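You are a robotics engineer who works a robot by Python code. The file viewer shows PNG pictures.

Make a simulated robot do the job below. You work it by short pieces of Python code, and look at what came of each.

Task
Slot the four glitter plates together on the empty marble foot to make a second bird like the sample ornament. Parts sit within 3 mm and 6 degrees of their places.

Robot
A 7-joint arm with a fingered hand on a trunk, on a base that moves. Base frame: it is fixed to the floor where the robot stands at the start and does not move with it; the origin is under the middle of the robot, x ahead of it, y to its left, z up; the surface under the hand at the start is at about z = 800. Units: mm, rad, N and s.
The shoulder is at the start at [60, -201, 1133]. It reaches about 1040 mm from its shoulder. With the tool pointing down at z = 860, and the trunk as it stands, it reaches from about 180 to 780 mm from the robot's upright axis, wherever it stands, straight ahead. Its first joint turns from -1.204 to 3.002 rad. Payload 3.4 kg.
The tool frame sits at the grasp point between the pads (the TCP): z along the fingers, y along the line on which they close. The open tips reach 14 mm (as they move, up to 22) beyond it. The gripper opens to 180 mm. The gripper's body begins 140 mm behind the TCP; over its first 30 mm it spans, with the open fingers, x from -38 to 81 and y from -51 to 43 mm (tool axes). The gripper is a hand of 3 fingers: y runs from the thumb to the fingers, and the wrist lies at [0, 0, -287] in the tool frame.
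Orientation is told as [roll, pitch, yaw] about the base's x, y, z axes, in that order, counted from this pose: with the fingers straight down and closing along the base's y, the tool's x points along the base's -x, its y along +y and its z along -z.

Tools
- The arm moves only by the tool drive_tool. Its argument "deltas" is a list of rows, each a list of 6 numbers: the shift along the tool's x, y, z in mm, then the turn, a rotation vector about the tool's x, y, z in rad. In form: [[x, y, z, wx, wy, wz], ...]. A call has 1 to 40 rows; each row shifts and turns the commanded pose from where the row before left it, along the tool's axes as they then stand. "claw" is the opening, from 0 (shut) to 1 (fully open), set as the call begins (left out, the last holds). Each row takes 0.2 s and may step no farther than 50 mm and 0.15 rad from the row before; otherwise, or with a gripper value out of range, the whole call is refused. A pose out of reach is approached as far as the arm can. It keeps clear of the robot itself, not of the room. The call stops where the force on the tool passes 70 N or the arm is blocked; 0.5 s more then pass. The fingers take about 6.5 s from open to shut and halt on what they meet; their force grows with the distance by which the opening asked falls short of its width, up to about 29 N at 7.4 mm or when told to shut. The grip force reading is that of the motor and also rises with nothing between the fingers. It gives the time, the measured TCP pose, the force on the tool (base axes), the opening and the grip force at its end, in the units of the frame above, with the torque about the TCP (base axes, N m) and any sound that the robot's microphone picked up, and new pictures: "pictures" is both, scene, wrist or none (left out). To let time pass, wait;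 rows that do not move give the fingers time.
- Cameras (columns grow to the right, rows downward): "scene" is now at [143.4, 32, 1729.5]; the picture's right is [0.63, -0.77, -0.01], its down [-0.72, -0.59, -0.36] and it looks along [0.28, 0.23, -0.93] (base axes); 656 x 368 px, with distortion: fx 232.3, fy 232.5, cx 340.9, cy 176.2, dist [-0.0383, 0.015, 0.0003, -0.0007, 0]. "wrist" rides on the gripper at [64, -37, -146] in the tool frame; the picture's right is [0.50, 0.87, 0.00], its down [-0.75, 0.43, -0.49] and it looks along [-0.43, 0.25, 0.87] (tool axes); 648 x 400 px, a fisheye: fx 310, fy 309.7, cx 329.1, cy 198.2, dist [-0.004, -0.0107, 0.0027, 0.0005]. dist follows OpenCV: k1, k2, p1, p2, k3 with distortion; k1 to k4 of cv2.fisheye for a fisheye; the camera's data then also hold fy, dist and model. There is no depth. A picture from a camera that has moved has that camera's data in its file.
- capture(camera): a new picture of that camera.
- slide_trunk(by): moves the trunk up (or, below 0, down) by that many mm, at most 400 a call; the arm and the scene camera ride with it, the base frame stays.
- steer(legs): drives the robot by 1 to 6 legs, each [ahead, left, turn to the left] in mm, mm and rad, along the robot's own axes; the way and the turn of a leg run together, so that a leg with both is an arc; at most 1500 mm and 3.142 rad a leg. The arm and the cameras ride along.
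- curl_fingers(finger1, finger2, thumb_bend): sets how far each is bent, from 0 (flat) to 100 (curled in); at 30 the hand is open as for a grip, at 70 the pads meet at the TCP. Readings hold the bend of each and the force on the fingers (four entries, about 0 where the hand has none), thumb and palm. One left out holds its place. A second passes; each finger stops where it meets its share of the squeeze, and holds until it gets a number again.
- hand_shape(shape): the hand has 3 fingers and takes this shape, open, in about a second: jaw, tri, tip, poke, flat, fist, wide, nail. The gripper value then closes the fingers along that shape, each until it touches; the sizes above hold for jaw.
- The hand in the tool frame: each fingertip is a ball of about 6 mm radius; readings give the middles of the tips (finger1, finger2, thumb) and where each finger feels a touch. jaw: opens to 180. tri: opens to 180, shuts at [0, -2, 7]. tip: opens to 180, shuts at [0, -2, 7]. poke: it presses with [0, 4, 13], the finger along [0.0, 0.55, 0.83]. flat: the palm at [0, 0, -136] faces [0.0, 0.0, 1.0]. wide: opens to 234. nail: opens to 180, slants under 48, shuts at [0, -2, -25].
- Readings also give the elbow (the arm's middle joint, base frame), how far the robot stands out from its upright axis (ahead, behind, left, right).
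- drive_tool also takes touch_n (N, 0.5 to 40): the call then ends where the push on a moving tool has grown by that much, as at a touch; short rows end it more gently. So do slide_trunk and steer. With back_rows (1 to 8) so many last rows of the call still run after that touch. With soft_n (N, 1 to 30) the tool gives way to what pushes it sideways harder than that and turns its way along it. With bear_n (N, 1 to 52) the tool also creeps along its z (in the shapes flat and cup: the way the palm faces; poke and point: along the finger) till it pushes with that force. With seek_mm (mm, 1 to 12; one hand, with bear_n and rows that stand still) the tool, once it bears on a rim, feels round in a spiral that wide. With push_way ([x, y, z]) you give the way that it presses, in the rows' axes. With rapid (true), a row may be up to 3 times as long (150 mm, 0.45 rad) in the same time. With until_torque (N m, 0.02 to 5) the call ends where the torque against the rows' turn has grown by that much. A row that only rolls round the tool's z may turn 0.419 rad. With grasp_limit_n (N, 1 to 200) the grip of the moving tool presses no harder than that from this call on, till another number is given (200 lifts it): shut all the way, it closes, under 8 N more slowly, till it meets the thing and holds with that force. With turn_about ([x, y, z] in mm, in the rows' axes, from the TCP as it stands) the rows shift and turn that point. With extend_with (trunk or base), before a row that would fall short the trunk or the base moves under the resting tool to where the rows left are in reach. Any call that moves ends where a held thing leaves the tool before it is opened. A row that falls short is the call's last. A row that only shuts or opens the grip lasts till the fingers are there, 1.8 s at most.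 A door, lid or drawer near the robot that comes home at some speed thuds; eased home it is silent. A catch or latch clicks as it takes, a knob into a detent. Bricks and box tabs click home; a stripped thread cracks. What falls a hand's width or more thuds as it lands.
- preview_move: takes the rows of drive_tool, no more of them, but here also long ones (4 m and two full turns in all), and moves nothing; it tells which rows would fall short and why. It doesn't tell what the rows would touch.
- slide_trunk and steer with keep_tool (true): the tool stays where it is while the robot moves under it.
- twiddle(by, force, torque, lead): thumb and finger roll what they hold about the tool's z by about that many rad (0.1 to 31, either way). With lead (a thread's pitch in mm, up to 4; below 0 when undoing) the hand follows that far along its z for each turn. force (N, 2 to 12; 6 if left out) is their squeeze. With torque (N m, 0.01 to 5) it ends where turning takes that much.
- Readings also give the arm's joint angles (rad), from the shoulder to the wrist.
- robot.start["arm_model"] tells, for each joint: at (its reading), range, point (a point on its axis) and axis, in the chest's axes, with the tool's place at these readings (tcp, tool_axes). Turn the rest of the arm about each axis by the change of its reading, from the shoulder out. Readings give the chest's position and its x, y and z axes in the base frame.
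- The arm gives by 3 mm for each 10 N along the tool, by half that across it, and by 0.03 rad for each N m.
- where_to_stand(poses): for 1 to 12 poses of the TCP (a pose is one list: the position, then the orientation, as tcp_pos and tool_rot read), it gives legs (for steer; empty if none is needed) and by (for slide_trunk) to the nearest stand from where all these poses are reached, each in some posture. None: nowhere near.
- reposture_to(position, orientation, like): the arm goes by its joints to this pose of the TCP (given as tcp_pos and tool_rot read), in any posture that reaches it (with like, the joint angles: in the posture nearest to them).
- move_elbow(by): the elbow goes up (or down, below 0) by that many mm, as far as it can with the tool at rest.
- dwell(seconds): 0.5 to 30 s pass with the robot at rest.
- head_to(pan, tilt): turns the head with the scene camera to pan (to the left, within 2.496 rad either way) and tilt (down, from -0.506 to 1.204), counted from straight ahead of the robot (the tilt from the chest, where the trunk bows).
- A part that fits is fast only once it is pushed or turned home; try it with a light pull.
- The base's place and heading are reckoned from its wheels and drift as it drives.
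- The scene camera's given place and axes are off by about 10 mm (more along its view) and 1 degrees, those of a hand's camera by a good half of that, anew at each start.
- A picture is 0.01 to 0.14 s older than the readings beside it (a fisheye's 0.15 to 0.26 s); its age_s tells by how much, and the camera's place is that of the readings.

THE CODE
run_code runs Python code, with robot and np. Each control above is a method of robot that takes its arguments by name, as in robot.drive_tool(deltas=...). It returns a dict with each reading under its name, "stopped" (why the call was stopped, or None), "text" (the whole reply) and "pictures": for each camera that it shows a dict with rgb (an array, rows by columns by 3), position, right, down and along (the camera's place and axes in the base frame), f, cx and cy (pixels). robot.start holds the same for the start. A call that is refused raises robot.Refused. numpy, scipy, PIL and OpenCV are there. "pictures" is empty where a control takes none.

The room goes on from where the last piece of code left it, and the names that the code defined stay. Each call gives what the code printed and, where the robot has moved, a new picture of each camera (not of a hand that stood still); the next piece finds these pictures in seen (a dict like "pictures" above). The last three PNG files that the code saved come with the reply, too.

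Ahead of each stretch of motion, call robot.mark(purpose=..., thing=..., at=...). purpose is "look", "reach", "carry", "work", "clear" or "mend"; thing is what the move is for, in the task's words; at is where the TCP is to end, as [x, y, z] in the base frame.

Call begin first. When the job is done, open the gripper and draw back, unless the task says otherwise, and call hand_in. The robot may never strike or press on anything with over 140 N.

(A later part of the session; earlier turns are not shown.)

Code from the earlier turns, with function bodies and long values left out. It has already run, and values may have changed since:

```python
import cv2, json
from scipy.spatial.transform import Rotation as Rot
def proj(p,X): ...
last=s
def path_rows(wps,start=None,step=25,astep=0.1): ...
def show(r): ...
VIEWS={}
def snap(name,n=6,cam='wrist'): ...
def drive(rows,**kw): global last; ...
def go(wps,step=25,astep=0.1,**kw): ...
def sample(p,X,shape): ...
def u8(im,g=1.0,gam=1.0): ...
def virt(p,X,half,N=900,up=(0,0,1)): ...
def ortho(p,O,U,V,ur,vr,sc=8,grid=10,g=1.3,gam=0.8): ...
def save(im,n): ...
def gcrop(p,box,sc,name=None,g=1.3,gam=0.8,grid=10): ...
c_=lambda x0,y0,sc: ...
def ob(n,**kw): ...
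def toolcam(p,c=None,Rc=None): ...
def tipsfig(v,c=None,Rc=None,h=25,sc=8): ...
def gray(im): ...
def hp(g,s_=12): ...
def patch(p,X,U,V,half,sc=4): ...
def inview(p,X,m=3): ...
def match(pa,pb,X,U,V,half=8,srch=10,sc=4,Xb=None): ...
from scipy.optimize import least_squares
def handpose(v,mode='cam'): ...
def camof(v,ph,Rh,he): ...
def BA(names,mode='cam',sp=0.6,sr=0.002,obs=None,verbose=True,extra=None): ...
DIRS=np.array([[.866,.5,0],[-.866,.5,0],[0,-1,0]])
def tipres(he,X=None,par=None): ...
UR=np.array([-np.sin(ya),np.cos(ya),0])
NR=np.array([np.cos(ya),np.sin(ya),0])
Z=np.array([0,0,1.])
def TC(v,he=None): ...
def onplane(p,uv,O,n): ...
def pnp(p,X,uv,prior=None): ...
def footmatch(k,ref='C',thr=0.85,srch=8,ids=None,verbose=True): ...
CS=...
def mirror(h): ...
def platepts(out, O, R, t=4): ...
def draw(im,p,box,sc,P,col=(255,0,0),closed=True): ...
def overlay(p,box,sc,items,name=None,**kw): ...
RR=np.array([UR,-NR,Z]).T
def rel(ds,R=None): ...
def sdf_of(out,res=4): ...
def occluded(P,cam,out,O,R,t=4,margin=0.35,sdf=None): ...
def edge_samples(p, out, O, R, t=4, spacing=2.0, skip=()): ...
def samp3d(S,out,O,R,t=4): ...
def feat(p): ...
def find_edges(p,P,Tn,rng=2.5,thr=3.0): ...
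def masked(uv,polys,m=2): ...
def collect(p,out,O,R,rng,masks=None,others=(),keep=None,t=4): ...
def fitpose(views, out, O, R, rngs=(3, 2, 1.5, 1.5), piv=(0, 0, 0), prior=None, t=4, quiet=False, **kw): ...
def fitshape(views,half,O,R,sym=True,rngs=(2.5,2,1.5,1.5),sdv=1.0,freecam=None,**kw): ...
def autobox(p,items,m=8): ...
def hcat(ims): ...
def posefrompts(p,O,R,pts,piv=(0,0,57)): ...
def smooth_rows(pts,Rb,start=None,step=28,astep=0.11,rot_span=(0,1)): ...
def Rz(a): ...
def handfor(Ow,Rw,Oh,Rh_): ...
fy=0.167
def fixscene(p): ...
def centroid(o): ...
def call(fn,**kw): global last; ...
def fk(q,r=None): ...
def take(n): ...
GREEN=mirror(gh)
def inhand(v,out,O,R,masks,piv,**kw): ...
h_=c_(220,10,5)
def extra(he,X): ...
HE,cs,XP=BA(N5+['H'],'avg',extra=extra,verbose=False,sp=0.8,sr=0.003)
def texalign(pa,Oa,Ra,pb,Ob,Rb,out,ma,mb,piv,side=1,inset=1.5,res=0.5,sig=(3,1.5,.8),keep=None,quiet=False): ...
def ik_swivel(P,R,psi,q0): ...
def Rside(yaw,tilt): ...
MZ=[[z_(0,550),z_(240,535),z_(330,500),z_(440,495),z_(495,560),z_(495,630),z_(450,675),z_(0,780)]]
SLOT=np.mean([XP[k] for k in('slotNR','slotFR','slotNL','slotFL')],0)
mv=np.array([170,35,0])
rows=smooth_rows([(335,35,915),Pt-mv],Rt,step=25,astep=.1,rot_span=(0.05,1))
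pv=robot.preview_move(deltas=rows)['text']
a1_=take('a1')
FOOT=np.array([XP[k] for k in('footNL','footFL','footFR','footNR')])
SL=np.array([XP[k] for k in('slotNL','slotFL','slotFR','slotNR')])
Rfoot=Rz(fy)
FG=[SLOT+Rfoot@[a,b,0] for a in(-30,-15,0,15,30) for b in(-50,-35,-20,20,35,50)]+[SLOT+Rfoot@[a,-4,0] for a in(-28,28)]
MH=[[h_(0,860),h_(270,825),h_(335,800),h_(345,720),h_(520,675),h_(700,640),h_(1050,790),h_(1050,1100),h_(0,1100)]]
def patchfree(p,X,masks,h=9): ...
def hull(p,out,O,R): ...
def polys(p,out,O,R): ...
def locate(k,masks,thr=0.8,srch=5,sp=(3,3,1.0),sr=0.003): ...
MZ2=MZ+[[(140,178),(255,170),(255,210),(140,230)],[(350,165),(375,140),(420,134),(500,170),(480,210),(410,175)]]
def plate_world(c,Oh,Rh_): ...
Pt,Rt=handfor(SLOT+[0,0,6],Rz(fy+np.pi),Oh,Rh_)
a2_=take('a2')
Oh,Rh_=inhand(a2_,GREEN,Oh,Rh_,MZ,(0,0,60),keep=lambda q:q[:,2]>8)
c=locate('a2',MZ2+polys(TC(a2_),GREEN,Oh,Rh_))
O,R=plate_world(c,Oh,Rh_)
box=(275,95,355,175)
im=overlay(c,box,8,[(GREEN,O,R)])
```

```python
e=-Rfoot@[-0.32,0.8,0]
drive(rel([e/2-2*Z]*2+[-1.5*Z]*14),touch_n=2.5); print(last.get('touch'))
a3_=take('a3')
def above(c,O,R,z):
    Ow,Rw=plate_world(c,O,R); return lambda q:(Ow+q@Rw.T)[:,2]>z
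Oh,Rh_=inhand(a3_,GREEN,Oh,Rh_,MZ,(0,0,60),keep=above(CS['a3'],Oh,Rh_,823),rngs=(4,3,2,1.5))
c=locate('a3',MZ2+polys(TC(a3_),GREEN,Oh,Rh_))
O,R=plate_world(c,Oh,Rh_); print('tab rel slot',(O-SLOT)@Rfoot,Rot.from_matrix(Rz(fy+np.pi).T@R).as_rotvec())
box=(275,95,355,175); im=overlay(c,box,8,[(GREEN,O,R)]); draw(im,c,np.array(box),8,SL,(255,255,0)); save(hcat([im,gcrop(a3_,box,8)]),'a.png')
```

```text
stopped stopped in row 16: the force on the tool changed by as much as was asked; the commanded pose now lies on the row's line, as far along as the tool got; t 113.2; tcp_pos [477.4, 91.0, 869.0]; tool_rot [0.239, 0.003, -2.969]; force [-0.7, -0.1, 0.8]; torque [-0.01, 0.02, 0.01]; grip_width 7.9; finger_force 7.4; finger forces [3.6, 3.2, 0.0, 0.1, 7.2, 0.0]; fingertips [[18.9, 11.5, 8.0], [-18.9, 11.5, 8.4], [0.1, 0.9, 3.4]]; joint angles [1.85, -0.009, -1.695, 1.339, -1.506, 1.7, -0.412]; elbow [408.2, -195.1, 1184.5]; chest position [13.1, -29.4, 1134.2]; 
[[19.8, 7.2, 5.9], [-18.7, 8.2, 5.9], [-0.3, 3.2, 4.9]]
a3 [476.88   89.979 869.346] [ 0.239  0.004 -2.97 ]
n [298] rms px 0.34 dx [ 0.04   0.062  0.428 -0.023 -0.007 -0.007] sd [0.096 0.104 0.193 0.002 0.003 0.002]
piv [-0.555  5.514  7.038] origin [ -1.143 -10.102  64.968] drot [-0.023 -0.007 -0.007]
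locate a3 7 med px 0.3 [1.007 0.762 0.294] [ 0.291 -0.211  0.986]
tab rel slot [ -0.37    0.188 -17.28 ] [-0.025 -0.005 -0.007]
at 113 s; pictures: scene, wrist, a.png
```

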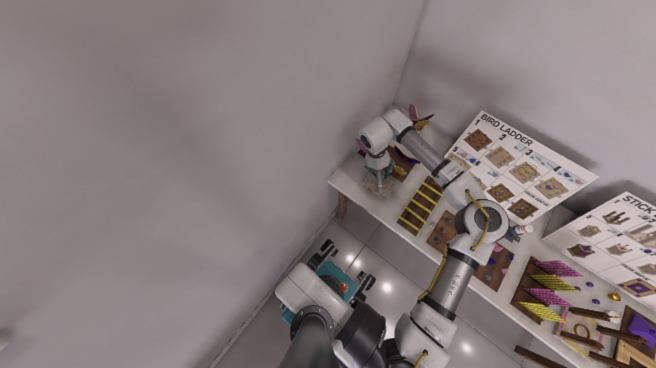

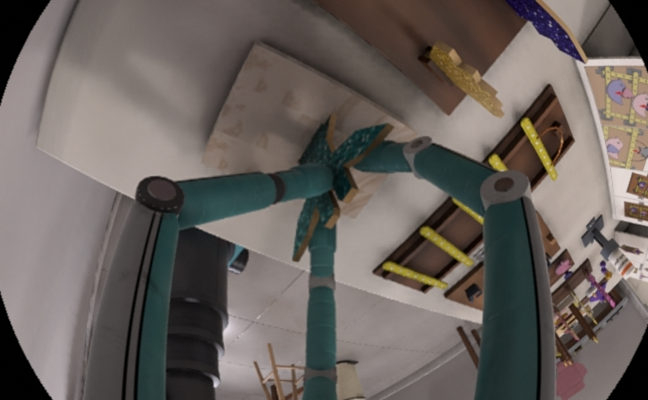

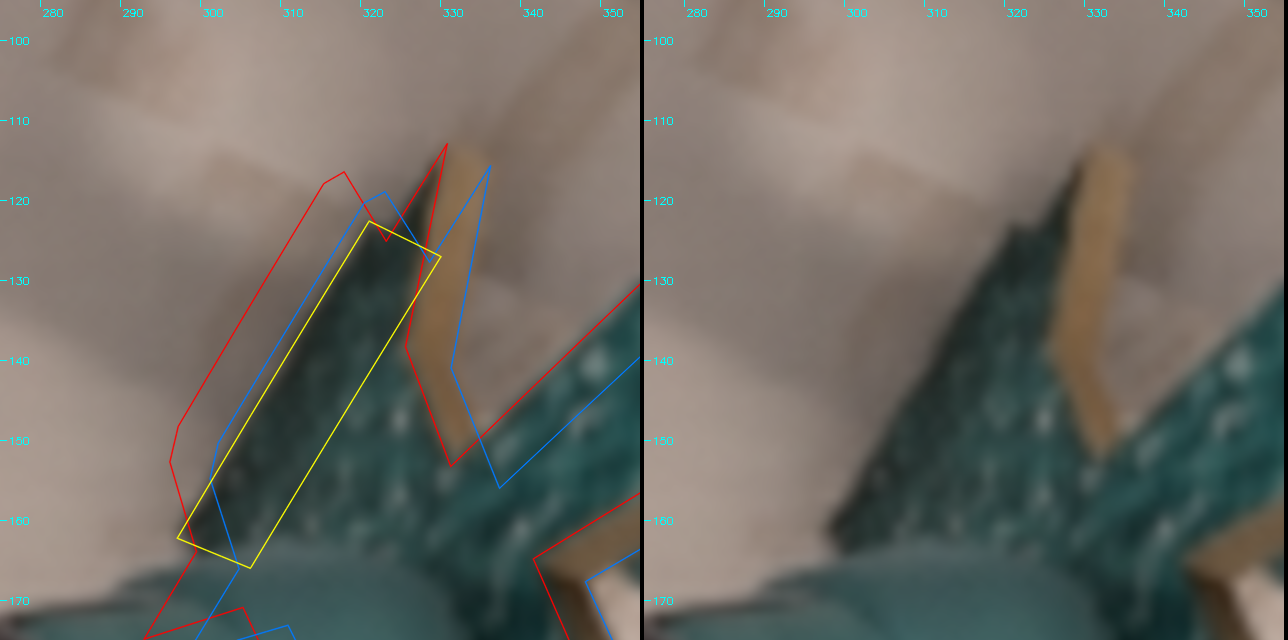

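```python
for k in ('E','F','G','Z2','Z4'): CS[k]=camof(VIEWS[k],*handpose(VIEWS[k],'avg'),HE)
zb=805.8
OpR=np.array([561.8,212.3,0])-11.5*UR+2*NR+zb*Z
save(ortho(CS['A'],OpR-2*NR,UR,Z,(90,-75),(-5,100),sc=8),'a.png')
save(np.vstack([np.hstack([ortho(CS[k],OpR+sg*2*NR,UR,Z,(90,-75),(-5,100),sc=4) for k,sg in row]) for row in ([('Z2',-1),('F',1)],[('B',-1),('D',1)])]),'b.png')
ObR=(XP['bL']+XP['bR'])/2*[1,1,0]+2*NR+zb*Z; OyR=XP['yTop']*[1,1,0]+2*NR+zb*Z+0.7*UR
us=XP['sF3']-XP['sF1']; us[2]=0; us/=np.linalg.norm(us); ns=np.cross(Z,us); print(us,np.linalg.norm(XP['sF3']-XP['sF1']))
SC=XP['sF1']+60*us-40*ns; print(SC)
save(np.hstack([ortho(CS[k],SC+2*ns,us,Z,(95,-80),(-5,150),sc=4) for k in('B','C')]),'c.png')
```

```text
[0.585 0.811 0.   ] 119.5773004537017
[789.984 134.337 821.556]
at 113 s; pictures: a.png, b.png, c.png
```

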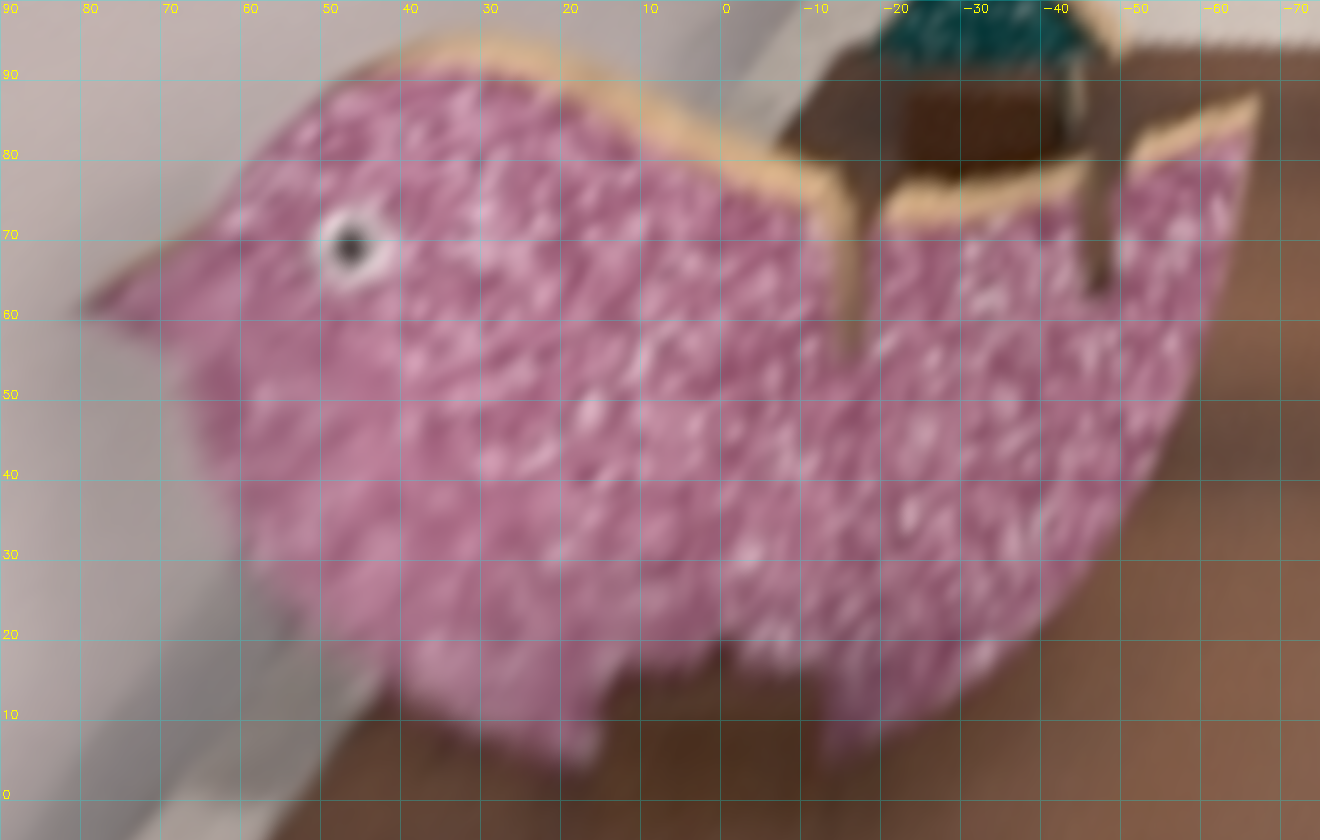

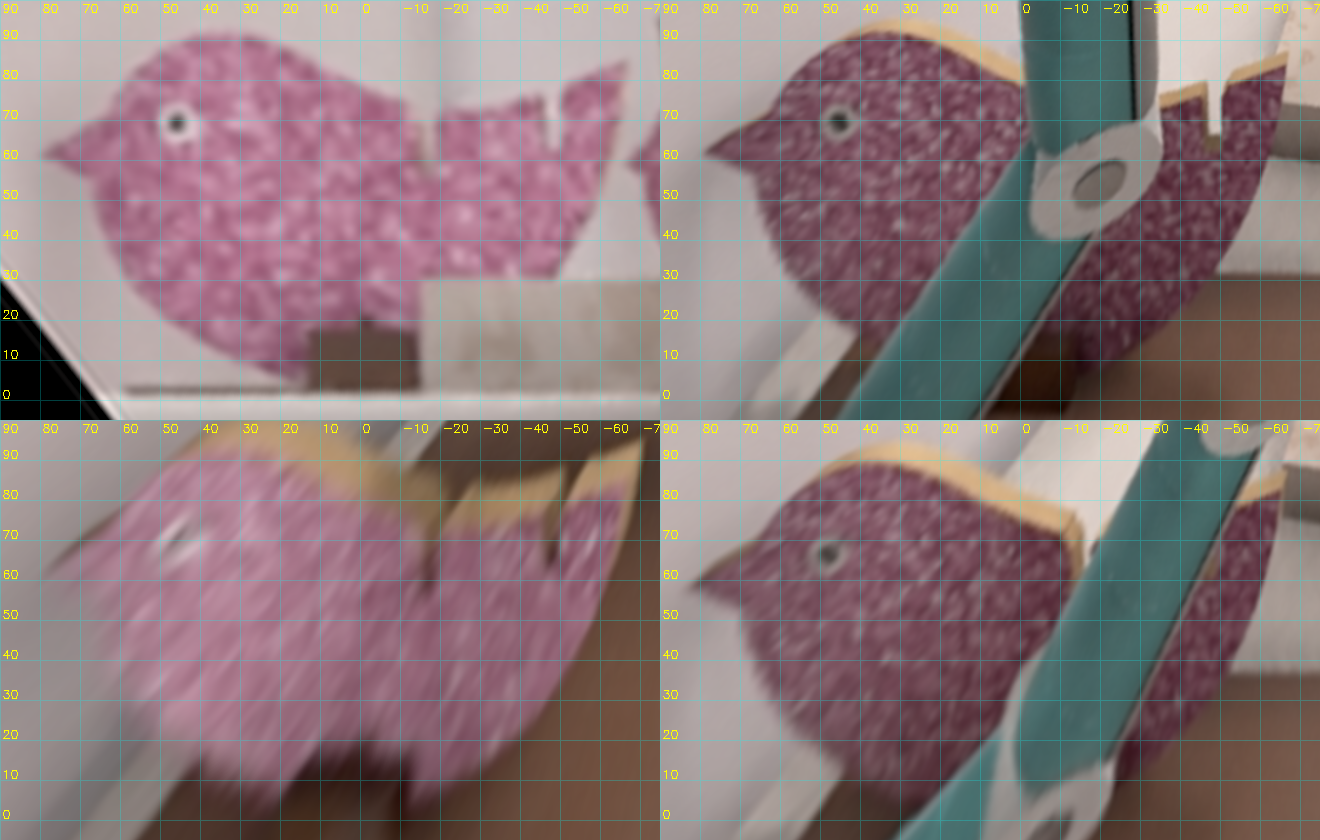

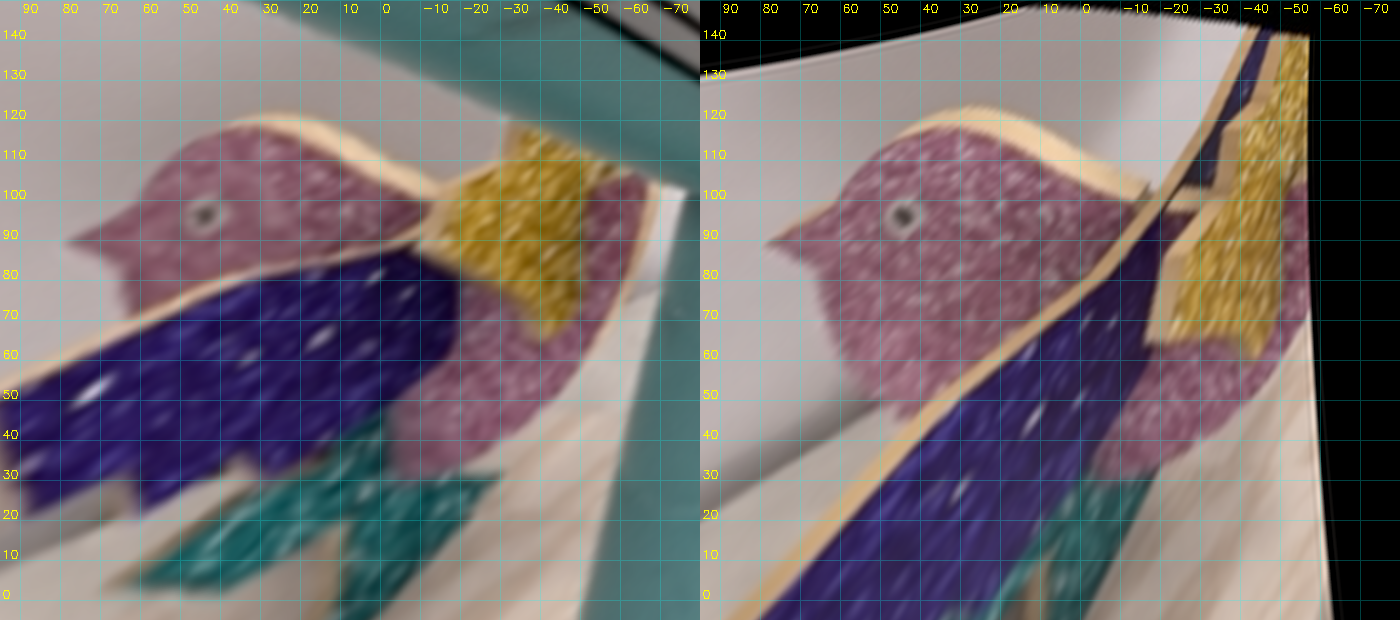

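```python
pk=[(81,61),(64,72),(57,82.5),(47,89.5),(35,92.5),(22,89.5),(10,83.5),(0,78.5),(-11,75),(-13.2,71),(-13.7,53.5),(-18.2,53.6),(-17.7,69.5),(-19.5,72.3),(-30,72.7),(-42.5,75.7),(-44.4,73),(-44.8,62),(-49.3,62.1),(-48.9,75),(-50.8,79),(-66.5,85),(-63.5,68),(-58.5,50),(-50.5,34),(-38,19),(-22,8.5),(-10,3.5),(-4.7,2.3),(-2.7,5),(-2.25,21),(2.25,21),(1.8,5),(3.7,2),(14,3),(30,8),(45,16.5),(58,29),(65,43),(67.5,55.5)]
FM={'A':None,'W0':None,
 'B':[[(75,155),(160,120),(200,101),(218,106),(222,120),(200,142),(90,205),(100,400),(30,400),(30,170)],[(308,400),(308,262),(335,258),(335,400)]],
 'C':[[(110,165),(250,128),(272,133),(277,155),(120,215)],[(365,140),(380,128),(450,125),(530,165),(500,210),(420,165),(370,160)],[(307,400),(307,222),(321,214),(336,222),(336,400)]],
 'D':[[(349,150),(360,135),(425,130),(520,168),(540,400),(465,400),(485,205),(420,177),(400,171),(355,168)],[(140,168),(270,136),(292,143),(292,165),(140,217)]],
 'F':[[(335,160),(370,157),(390,151),(470,183),(498,185),(545,400),(458,400),(452,230),(385,196),(335,192)]],'H':MH}
FM['E']=FM['D']
vs=[(CS[k],FM[k]) for k in('A','B','C','D','E','F','H')]
PINK,OpR2,RpR,cs_,pk2=fitshape(vs,pk,OpR+0.7*NR,RR,sym=False,freecam=[4,5],rngs=(3,2.5,2,1.5),keep=lambda q:(q[:,2]>19)|(np.abs(q[:,0])>19))
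print(OpR2,RpR)
it=[(PINK,OpR2,RpR)]
save(hcat([overlay(cs_[i],autobox(cs_[i],it),sc,it) for i,sc in((0,5),(5,4))]),'a.png')
bh=[(0,18),(2.25,18),(2.25,3),(4.2,0),(14,1),(36,7),(40,18),(52,21),(54,32),(64,36),(68.2,59),(40,53),(14,36),(0,34.5)]
yh=[(0,15),(2.25,15),(2.25,3),(4.2,0),(11,0),(14,12),(33,42),(28,53),(17.5,51),(15,62),(7.5,58),(0,68)]
def mirror(h): return np.array([(u,z) for u,z in h]+[(-u,z) for u,z in h[::-1] if u!=0],float)
BLUE,ObR2,RbR,csb,bh2=fitshape([(CS[k],FM[k]) for k in('A','B','C','D','W0')],bh,ObR,RR,rngs=(3,2.5,2,1.5),keep=lambda q:(q[:,2]>21)|(np.abs(q[:,0])>18))
YELLOW,OyR2,RyR,csy,yh2=fitshape([(CS[k],FM.get(k)) for k in('A','B','C','D','a1','a3')],yh,OyR,RR,freecam=[4,5],rngs=(3,2.5,2,1.5),keep=lambda q:(q[:,2]>19))
print(ObR2,RbR,OyR2,RyR)
it=[(BLUE,ObR2,RbR)]; it2=[(YELLOW,OyR2,RyR)]
save(hcat([overlay(csb[0],autobox(csb[0],it),5,it),overlay(csy[3],autobox(csy[3],it2),6,it2)]),'b.png')
```

```text
n [167, 185, 158, 173, 278, 245, 163] rms 0.3108193530290746 pose [ 0.006  0.329 -0.029  0.004  0.    -0.003] t 4.170006441352206
[[80.8, 60.7], [64.4, 71.4], [56.8, 81.9], [47.2, 88.8], [35.0, 92.0], [22.6, 89.2], [10.2, 82.7], [0.0, 77.5], [-10.8, 73.6], [-13.6, 69.2], [-14.0, 54.9], [-18.1, 53.5], [-18.5, 69.5], [-19.8, 71.9], [-30.0, 72.1], [-41.8, 74.9], [-44.4, 72.0], [-45.1, 62.1], [-49.7, 61.8], [-49.1, 75.0], [-50.8, 78.5], [-65.8, 84.1], [-63.3, 67.7], [-57.9, 50.1], [-49.9, 34.5], [-37.7, 19.3], [-22.6, 8.4], [-9.9, 3.9], [-4.7, 2.3], [-2.7, 5.0], [-2.2, 20.4], [2.3, 20.4], [1.8, 5.0], [3.7, 2.0], [14.0, 3.1], [30.0, 8.3], [45.3, 16.7], [58.5, 28.1], [65.4, 42.3], [68.2, 54.8]]
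[564.765 200.945 805.771] [[-0.049 -0.999  0.004]
 [ 0.999 -0.049  0.   ]
 [-0.     0.004  1.   ]]
n [162, 177, 104, 72, 72] rms 0.3888173052062447 pose [ 0.042 -0.048  0.006  0.001 -0.005 -0.003] t 4.365783220641868
[[0.0, 18.0], [2.2, 18.0], [2.2, 3.0], [4.2, 0.0], [13.8, 1.7], [34.8, 8.3], [40.3, 18.4], [51.9, 21.0], [54.0, 31.6], [63.6, 36.1], [68.2, 59.2], [40.3, 53.2], [14.3, 37.0], [0.0, 34.1]]
n [84, 108, 39, 109, 95, 132] rms 0.2757797850084008 pose [-0.717  0.679  0.002  0.003 -0.004 -0.001] t 4.2499562531310495
[[0.0, 15.0], [2.2, 15.0], [2.2, 3.0], [4.2, -0.0], [11.0, 0.0], [13.0, 12.5], [32.7, 42.9], [29.3, 53.5], [18.0, 50.4], [15.1, 61.6], [7.1, 58.3], [0.0, 67.7]]
[652.071  68.637 805.806] [[-0.049 -0.999  0.001]
 [ 0.999 -0.049 -0.005]
 [ 0.005  0.001  1.   ]] [572.266  52.427 805.802] [[-0.051 -0.999  0.003]
 [ 0.999 -0.051 -0.003]
 [ 0.004  0.003  1.   ]]
at 113 s; pictures: a.png, b.png
```

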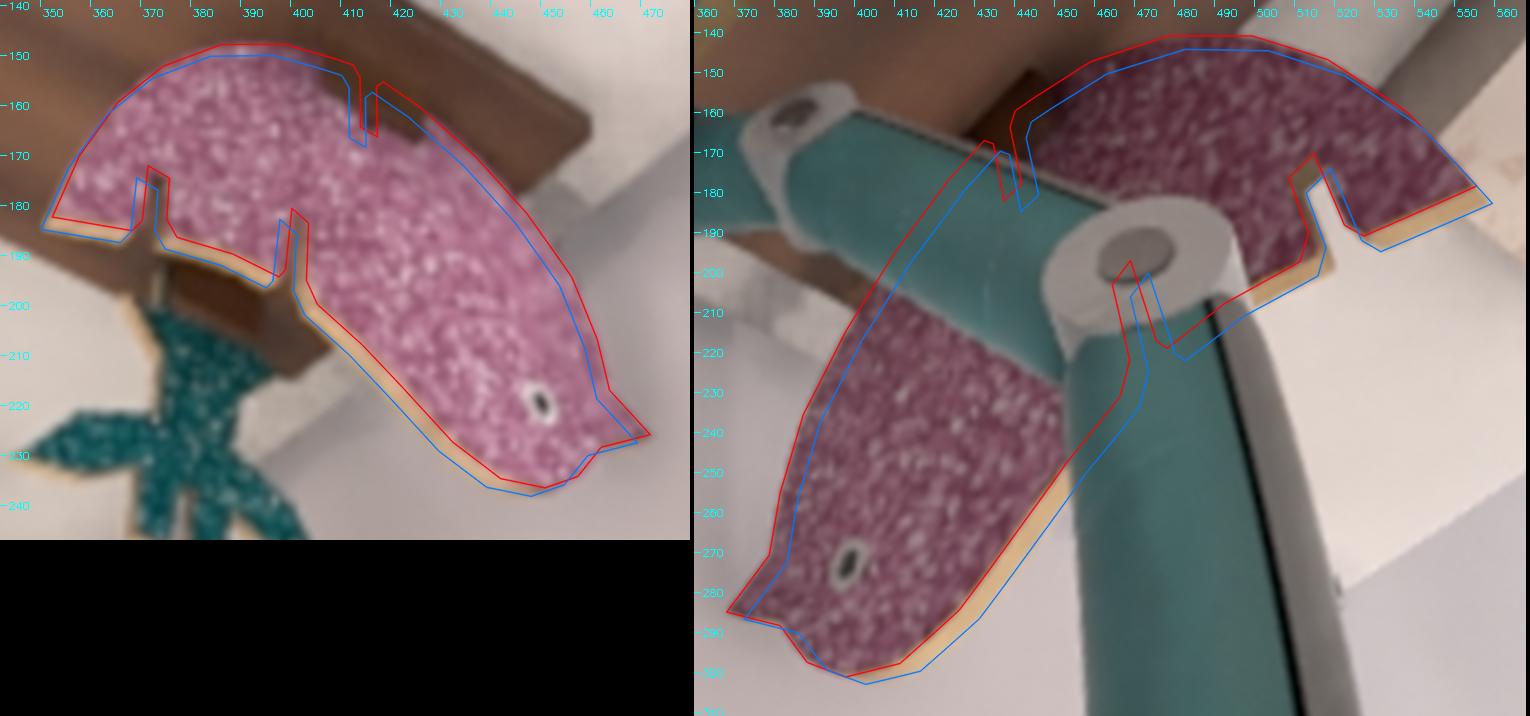

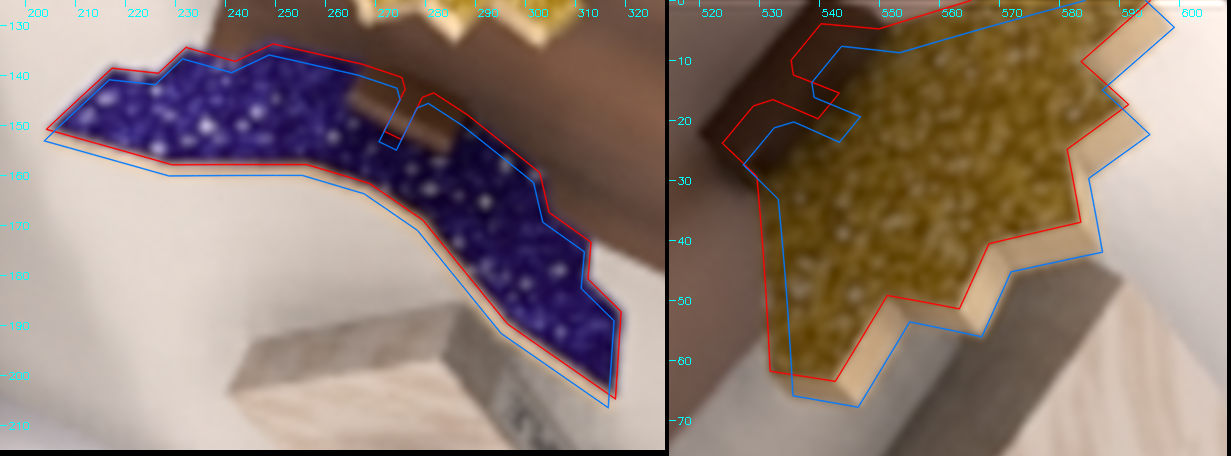

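```python
RS=np.array([-ns,us,Z]).T      # sample foot frame: x across, y toward the head
RSp=RS@Rz(np.pi/2)
SM={'g':[GREEN,SC+[0,0,-18],RS],'p':[PINK,SC+[0,0,25.5],RSp@Rot.from_rotvec([0,-0.035,0]).as_matrix()],'b':[BLUE,SC-18*us+[0,0,61],RS],'y':[YELLOW,SC-49*us+[0,0,70],RS]}
vsS=[(CS[k],FM[k]) for k in('W0','A','B','C','D')]
for it_ in range(2):
    for k in 'pbyg':
        oth=[tuple(SM[j]) for j in SM if j!=k]
        SM[k][1:]=fitpose(vsS,*SM[k],piv=(0,0,40),others=oth,keep=(lambda q:q[:,2]>18.5) if k=='g' else (lambda q:q[:,2]>13) if k=='y' else None,prior=[3,3,3,.05,.05,.05],quiet=it_==0)
for k in SM: print(k,(SM[k][1]-SC)@RS,Rot.from_matrix((RSp if k=='p' else RS).T@SM[k][2]).as_rotvec())
def overlay2(p,box,sc,items,**kw):
    im=gcrop(p,box,sc,**kw)
    for i,(out,O,R) in enumerate(items):
        near=int((p['position']-O)@R[:,1]>0)
        for sd,f_ in enumerate(platepts(out,O,R)):
            Q=np.vstack([f_,f_[:1]]); P=np.vstack([np.linspace(a,b,int(np.linalg.norm(b-a)*2)+2) for a,b in zip(Q[:-1],Q[1:])]); vis=np.ones(len(P),bool)
            for o in items: vis&=~occluded(P,p['position'],*o)
            for uv in (proj(p,P[vis])-box[:2])*sc: cv2.circle(im,(int(uv[0]+.5),int(uv[1]+.5)),0,(255,0,0) if sd==near else (0,160,255),2)
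    return im
its=[tuple(v) for v in SM.values()]
save(hcat([overlay2(CS[k],autobox(CS[k],its),7,its) for k in('W0','A')]),'a.png')
save(hcat([overlay2(CS[k],autobox(CS[k],its),6,its) for k in('B','C')]),'b.png')
```

```text
n [27, 25, 71, 139, 18] rms px 0.31 dx [ 0.025 -0.004 -0.03   0.001  0.     0.   ] sd [0.182 0.109 0.18  0.002 0.002 0.001]
n [34, 20, 27, 151, 75] rms px 0.36 dx [-0.026  0.024 -0.042  0.001  0.002  0.001] sd [0.076 0.092 0.132 0.003 0.004 0.002]
n [25, 39, 15, 84, 0] rms px 0.42 dx [-0.019 -0.021  0.029 -0.    -0.    -0.   ] sd [0.166 0.238 0.252 0.007 0.005 0.004]
n [20, 11, 39, 36, 0] rms px 0.29 dx [ 0.017  0.031 -0.023  0.    -0.     0.001] sd [0.243 0.334 0.303 0.007 0.004 0.011]
g [  0.276  -0.034 -17.534] [-0.008  0.005  0.02 ]
p [ 0.355  0.367 26.058] [-0.002 -0.027  0.001]
b [ -0.05  -17.165  61.474] [-0.001  0.012  0.009]
y [  0.275 -48.512  71.467] [-0.005  0.003 -0.006]
at 113 s; pictures: a.png, b.png
```

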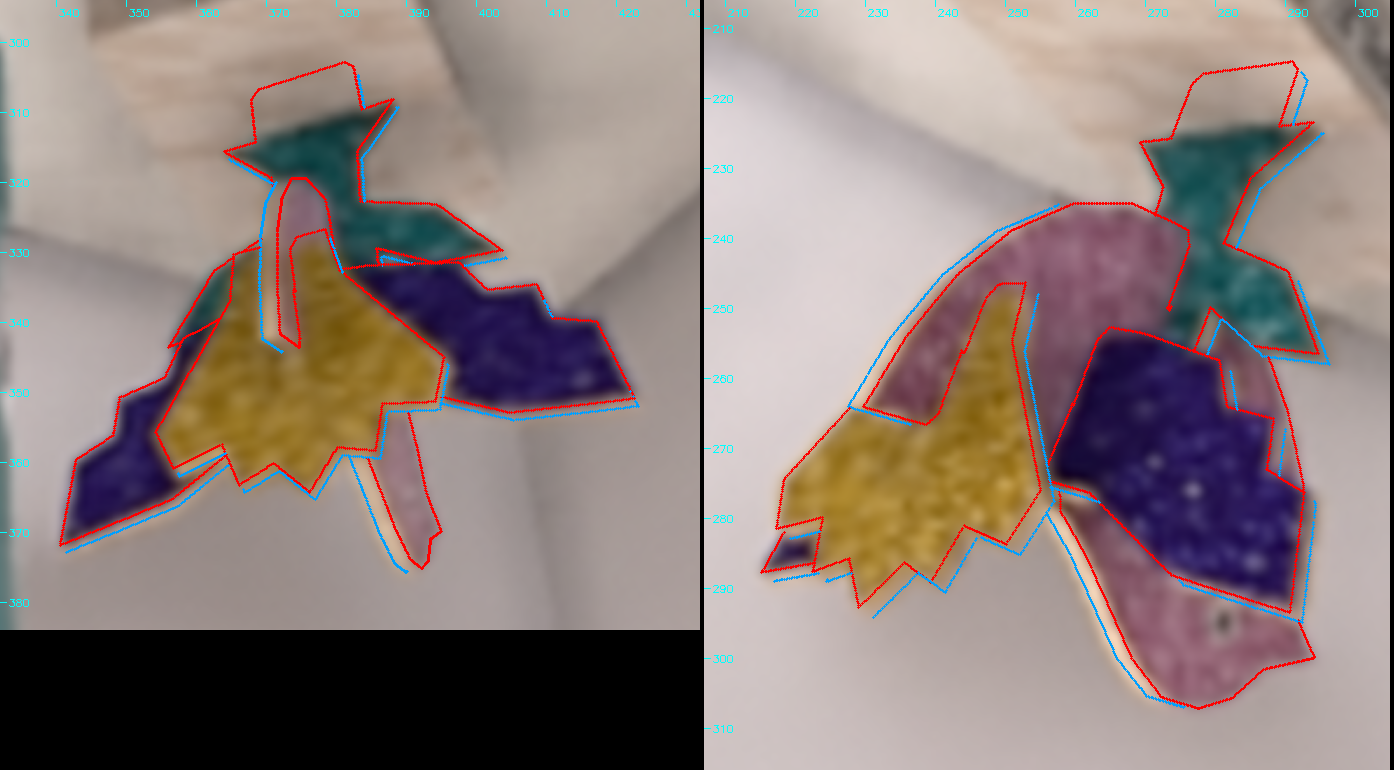

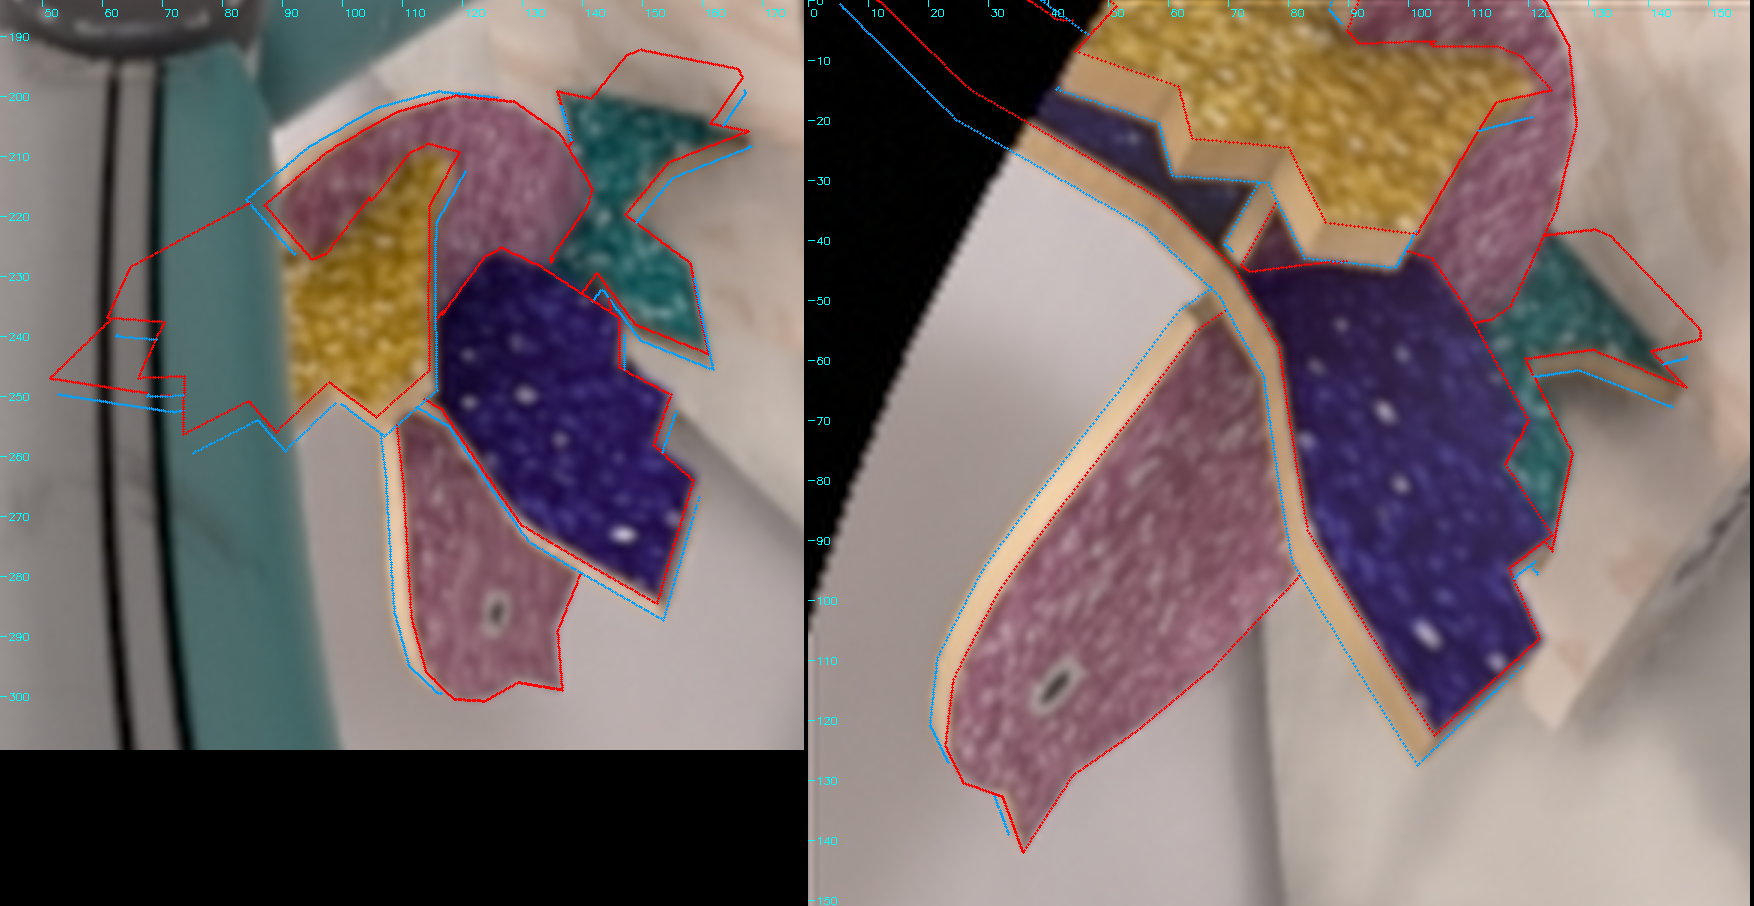

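```python
robot.mark(purpose='work',thing='green glitter plate (stem), press home',at=[477,92,867])
drive(rel([(0,0.6,-0.5)]*2+[(0,0,-0.5)]*6),touch_n=5); print(last['text'])
def checkgreen(n):
    global Oh,Rh_
    v=take(n); Oh,Rh_=inhand(v,GREEN,Oh,Rh_,MZ,(0,0,60),keep=above(CS[n],Oh,Rh_,823),rngs=(4,3,2,1.5))
    c=locate(n,MZ2+polys(TC(v),GREEN,Oh,Rh_))
    O,R=plate_world(c,Oh,Rh_); print('tab rel slot',(O-SLOT)@Rfoot,Rot.from_matrix(Rz(fy+np.pi).T@R).as_rotvec()); return O,R
OgW,RgW=checkgreen('a4')
```

```text
stopped None; t 115.1; tcp_pos [477.5, 90.9, 868.4]; tool_rot [0.239, 0.007, -2.97]; force [-0.5, 0.7, 4.9]; torque [-0.01, -0.01, 0.0]; grip_width 7.7; finger_force 7.4; finger forces [3.9, 3.8, 0.1, 0.0, 7.8, 0.0]; fingertips [[18.9, 11.5, 8.0], [-18.9, 11.5, 8.4], [-0.1, 0.3, 4.1]]; joint angles [1.848, -0.012, -1.696, 1.335, -1.508, 1.698, -0.412]; elbow [410.4, -192.2, 1184.5]; chest position [12.7, -29.5, 1134.3]; 
t: 115.1
tcp_pos: [477.5, 90.9, 868.4]
tool_rot: [0.239, 0.007, -2.97]
force: [-0.5, 0.7, 4.9]
torque: [-0.01, -0.01, 0.0]
grip_width: 7.7
finger_force: 7.4
shape: fingers
bend: [63.0, 63.0, 74.0]
finger forces: [3.9, 3.8, 0.1, 0.0, 7.8, 0.0]
fingertips: [[18.9, 11.5, 8.0], [-18.9, 11.5, 8.4], [-0.1, 0.3, 4.1]]
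touch: [[19.2, 8.4, 6.1], [-18.7, 8.1, 5.6], [-0.1, 4.1, 4.6]]
joint angles: [1.848, -0.012, -1.696, 1.335, -1.508, 1.698, -0.412]
elbow: [410.4, -192.2, 1184.5]
joints allow a turn about the tool's z of: [3.665, -2.443]
trunk travel left (down, up): [-241.0, 302.0]
robot x, y, heading: [-35.7, -27.7, 0.001]
stands out: [607.0, 275.0, 260.0, 262.0]
chest position: [12.7, -29.5, 1134.3]
chest axes: [[0.9903, 0.0004, -0.1386], [-0.0002, 1.0, 0.0013], [0.1386, -0.0013, 0.9903]]
head pan, tilt: [0.686, 1.201]
a4 [477.017  89.7   868.364] [ 0.24   0.007 -2.97 ]
n [303] rms px 0.32 dx [ 0.071  0.122  0.765  0.012 -0.001  0.003] sd [0.094 0.108 0.187 0.002 0.003 0.002]
piv [-0.62  5.83  6.33] origin [-1.257 -9.113 64.436] drot [ 0.012 -0.001  0.003]
locate a4 6 med px 0.21 [ 0.028  1.611 -1.104] [-0.626  0.395 -3.916]
tab rel slot [ -1.122  -0.097 -18.897] [-0.011 -0.004 -0.008]
at 115 s; pictures: scene, wrist
```

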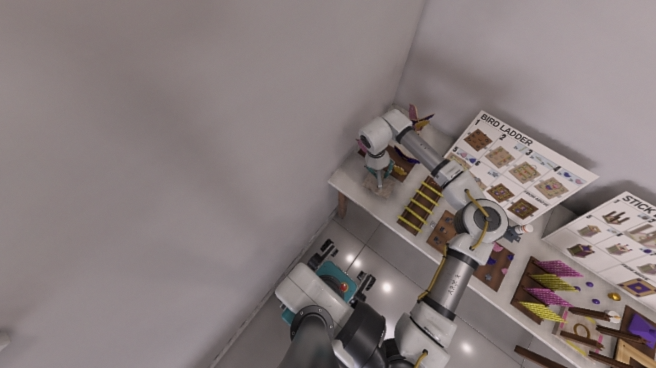

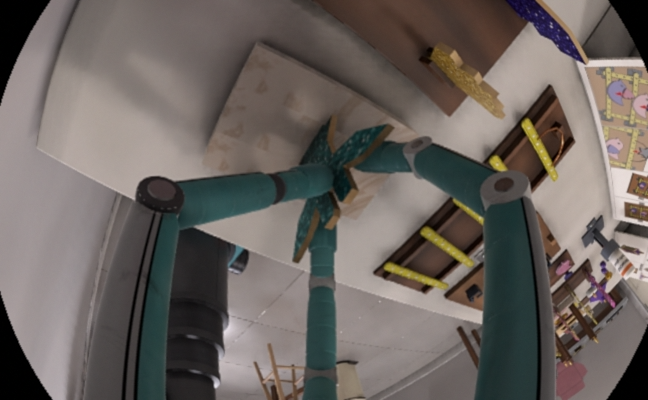

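```python
drive(rel([(0,0,1.2)]*4+[(0,0,0)]*2)); print(last.get('mean force'))
OgW,RgW=checkgreen('a5')
```

```text
stopped None; t 116.4; tcp_pos [477.4, 91.1, 870.6]; tool_rot [0.239, 0.007, -2.968]; force [-0.6, 0.1, 0.0]; torque [0.0, 0.02, 0.04]; grip_width 8.1; finger_force 6.9; finger forces [3.6, 3.7, 0.0, 0.1, 7.2, 0.1]; fingertips [[18.9, 11.5, 8.0], [-18.9, 11.5, 8.4], [0.6, -0.3, 4.6]]; joint angles [1.852, -0.012, -1.693, 1.335, -1.504, 1.702, -0.414]; elbow [409.7, -196.1, 1184.0]; chest position [13.3, -29.4, 1134.2]; 
[-0.14, 0.04, -0.57]
a5 [476.683  90.32  870.365] [ 0.238  0.007 -2.968]
n [313] rms px 0.32 dx [-0.053 -0.003  0.026 -0.    -0.001  0.002] sd [0.09  0.102 0.184 0.001 0.002 0.002]
piv [-0.567  5.834  6.305] origin [-1.274 -9.116 64.408] drot [-0.    -0.001  0.002]
locate a5 6 med px 0.17 [ 1.677  1.153 -0.292] [0.055 0.044 0.776]
tab rel slot [  0.255   0.022 -16.077] [-0.014 -0.005 -0.001]
at 116 s; pictures: scene, wrist
```

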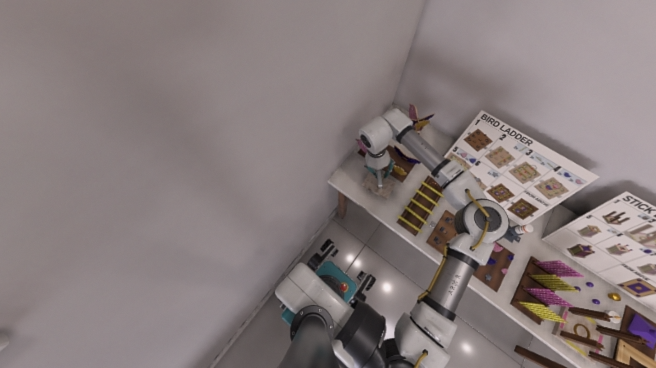

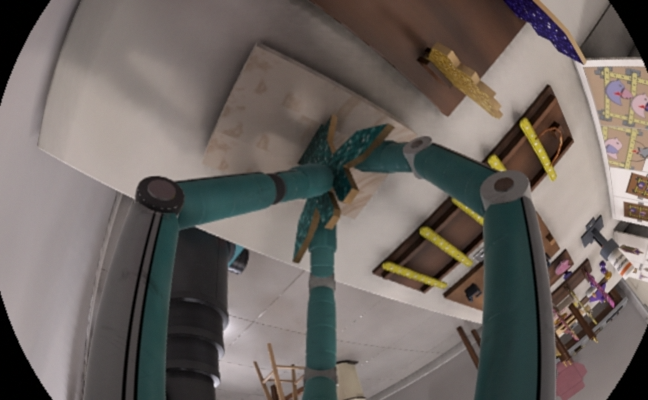

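```python
drive(rel([(0,0,-1.0)]*3+[(0,0,-0.6)]*4),touch_n=4)
robot.mark(purpose='clear',thing='green glitter plate (stem)',at=[477,87,925])
drive([[0,0,0,0,0,0]],claw=0.25)
a6_=take('a6')
gcrop(a6_,(250,80,410,270),5,'a.png')
```

```text
stopped stopped in row 7: the force on the tool changed by as much as was asked; the commanded pose now lies on the row's line, as far along as the tool got; t 118.3; tcp_pos [476.4, 91.2, 869.3]; tool_rot [0.239, 0.006, -2.968]; force [-0.1, -0.9, 0.9]; torque [0.01, -0.01, 0.0]; grip_width 8.1; finger_force 7.6; finger forces [3.8, 3.8, 0.0, 0.1, 7.4, 0.0]; fingertips [[18.9, 11.5, 8.0], [-18.9, 11.5, 8.4], [0.6, -0.3, 4.6]]; joint angles [1.848, -0.014, -1.695, 1.335, -1.508, 1.7, -0.41]; elbow [413.5, -191.2, 1184.1]; chest position [13.1, -29.4, 1134.2]; 
stopped None; t 119.1; tcp_pos [477.8, 90.4, 867.6]; tool_rot [0.239, 0.006, -2.968]; force [0.4, -0.2, -1.3]; torque [0.01, 0.05, 0.01]; grip_width 21.8; finger_force 0.0; finger forces [0.0, 0.0, 0.0, 0.1, 0.0, 0.0]; fingertips [[21.3, 13.2, 8.7], [-22.0, 14.1, 7.8], [0.0, -2.8, 4.2]]; joint angles [1.848, -0.01, -1.695, 1.34, -1.508, 1.7, -0.408]; elbow [408.4, -193.4, 1181.9]; chest position [13.3, -29.4, 1134.2]; 
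a6 [476.589  89.972 868.088] [ 0.239  0.006 -2.969]
at 119 s; pictures: scene, wrist, a.png
```

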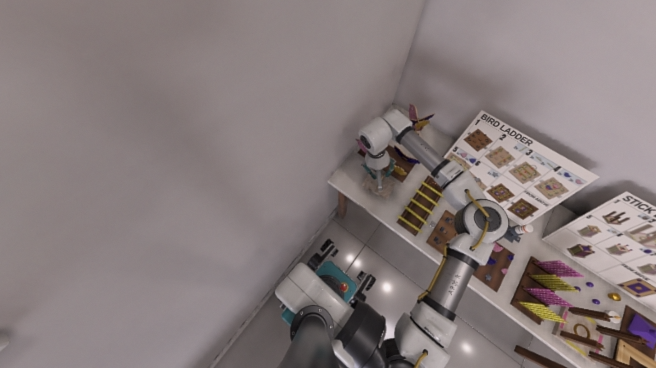

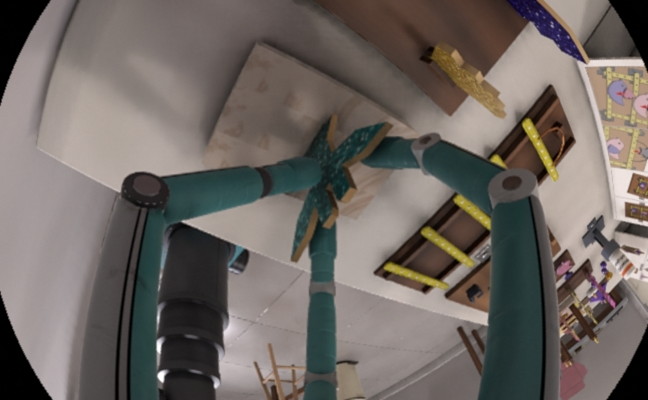

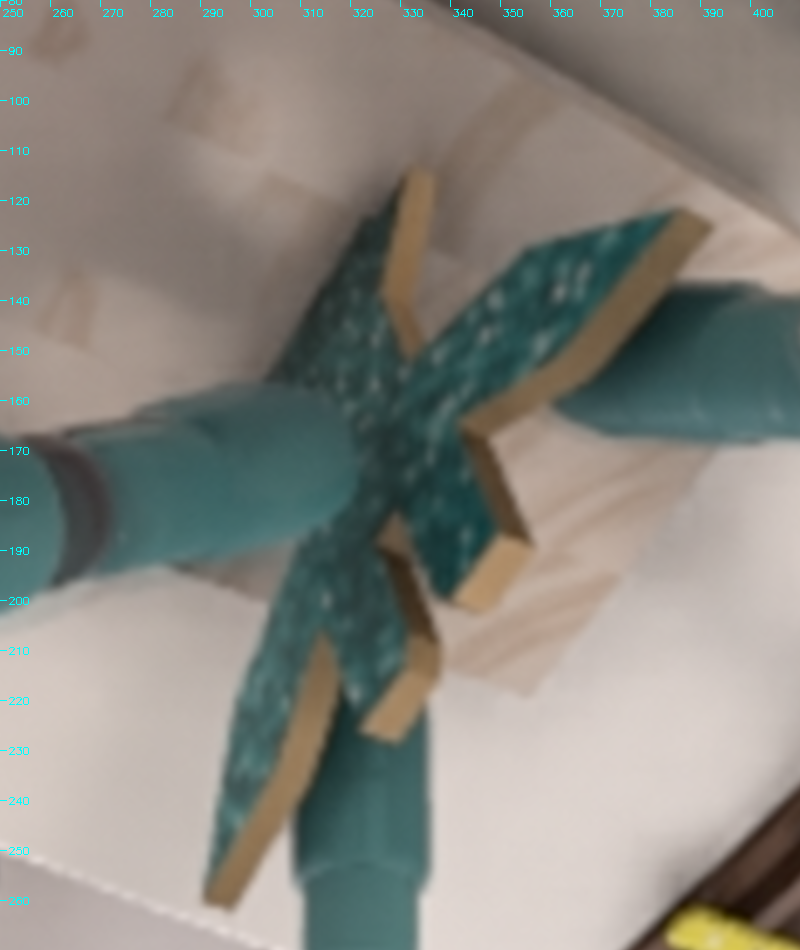

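```python
drive(rel([(0,-.5,3),(0,-.5,5),(0,0,8),(0,0,11),(0,0,13),(0,0,11),(0,0,5)]),claw=0.25); print(last['bend'],last['shape'])
a7_=take('a7')
def fingermasks(v,he=None):
    T=TC(v); out=[]
    for t,d in zip(np.array(v['read']['fingertips']),DIRS):
        r=float(t@d); ch=[t+1.3*d+[0,0,-2.5],d*np.interp(r,[-2,6,33,65,96],[22,27,46,66.5,86])+[0,0,-34],d*np.interp(r,[-2,6,33,65,96],[49,53,69,79,76])+[0,0,np.interp(r,[0,33,96],[-73,-77,-84])],d*38+[0,0,-140]]
        S_=np.array([(np.cos(a)*np.cos(b),np.sin(a)*np.cos(b),np.sin(b)) for a in np.linspace(0,6.28,12) for b in np.linspace(-1.5,1.5,7)])*8
        for a,b in zip(ch[:-1],ch[1:]):
            out.append(cv2.convexHull(proj(T,np.vstack([a+S_,(a+b)/2+S_,b+S_])).astype(np.float32))[:,0])
    return out
fm=fingermasks(a7_)
c=locate('a7',fm+polys(CS['a7'],GREEN,OgW,RgW))
OgW,RgW=fitpose([(c,fm)],GREEN,SLOT-17.8*Z,Rz(fy+np.pi),piv=(0,0,60),keep=lambda q:q[:,2]>18.5,rngs=(4,3,2,1.5))
print('tab rel slot',(OgW-SLOT)@Rfoot,'top',(OgW+RgW@[0,0,82]-SLOT)@Rfoot,Rot.from_matrix(Rz(fy+np.pi).T@RgW).as_rotvec())
box=(100,0,560,260); im=overlay2(c,box,3,[(GREEN,OgW,RgW)])
for pl in fm: cv2.polylines(im,[((pl-box[:2])*3).astype(np.int32)],True,(255,255,0),1)
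save(im,'a.png')
```

```text
stopped None; t 121.3; tcp_pos [477.2, 89.3, 924.0]; tool_rot [0.239, 0.006, -2.97]; force [-0.3, -0.6, 0.1]; torque [-0.01, 0.0, -0.03]; grip_width 44.9; finger_force 0.0; finger forces [0.0, 0.0, 0.0, 0.0, 0.0, 0.1]; fingertips [[25.8, 14.6, 6.9], [-25.2, 15.4, 7.4], [-0.3, -28.3, 7.7]]; joint angles [1.92, -0.005, -1.642, 1.325, -1.456, 1.768, -0.431]; elbow [406.4, -193.5, 1213.6]; chest position [13.3, -29.4, 1134.2]; 
[60.0, 60.0, 60.0] jaw
a7 [476.196  88.565 923.858] [ 0.238  0.006 -2.971]
locate a7 11 med px 0.18 [2.519 1.678 0.65 ] [ 1.127 -1.634  6.373]
n [242] rms px 0.26 dx [-0.268 -0.398  0.934  0.005  0.001  0.002] sd [0.137 0.135 0.367 0.002 0.004 0.002]
tab rel slot [  0.307   0.101 -16.866] top [ 0.253  0.506 65.133] [0.005 0.001 0.002]
at 121 s; pictures: scene, wrist, a.png
```

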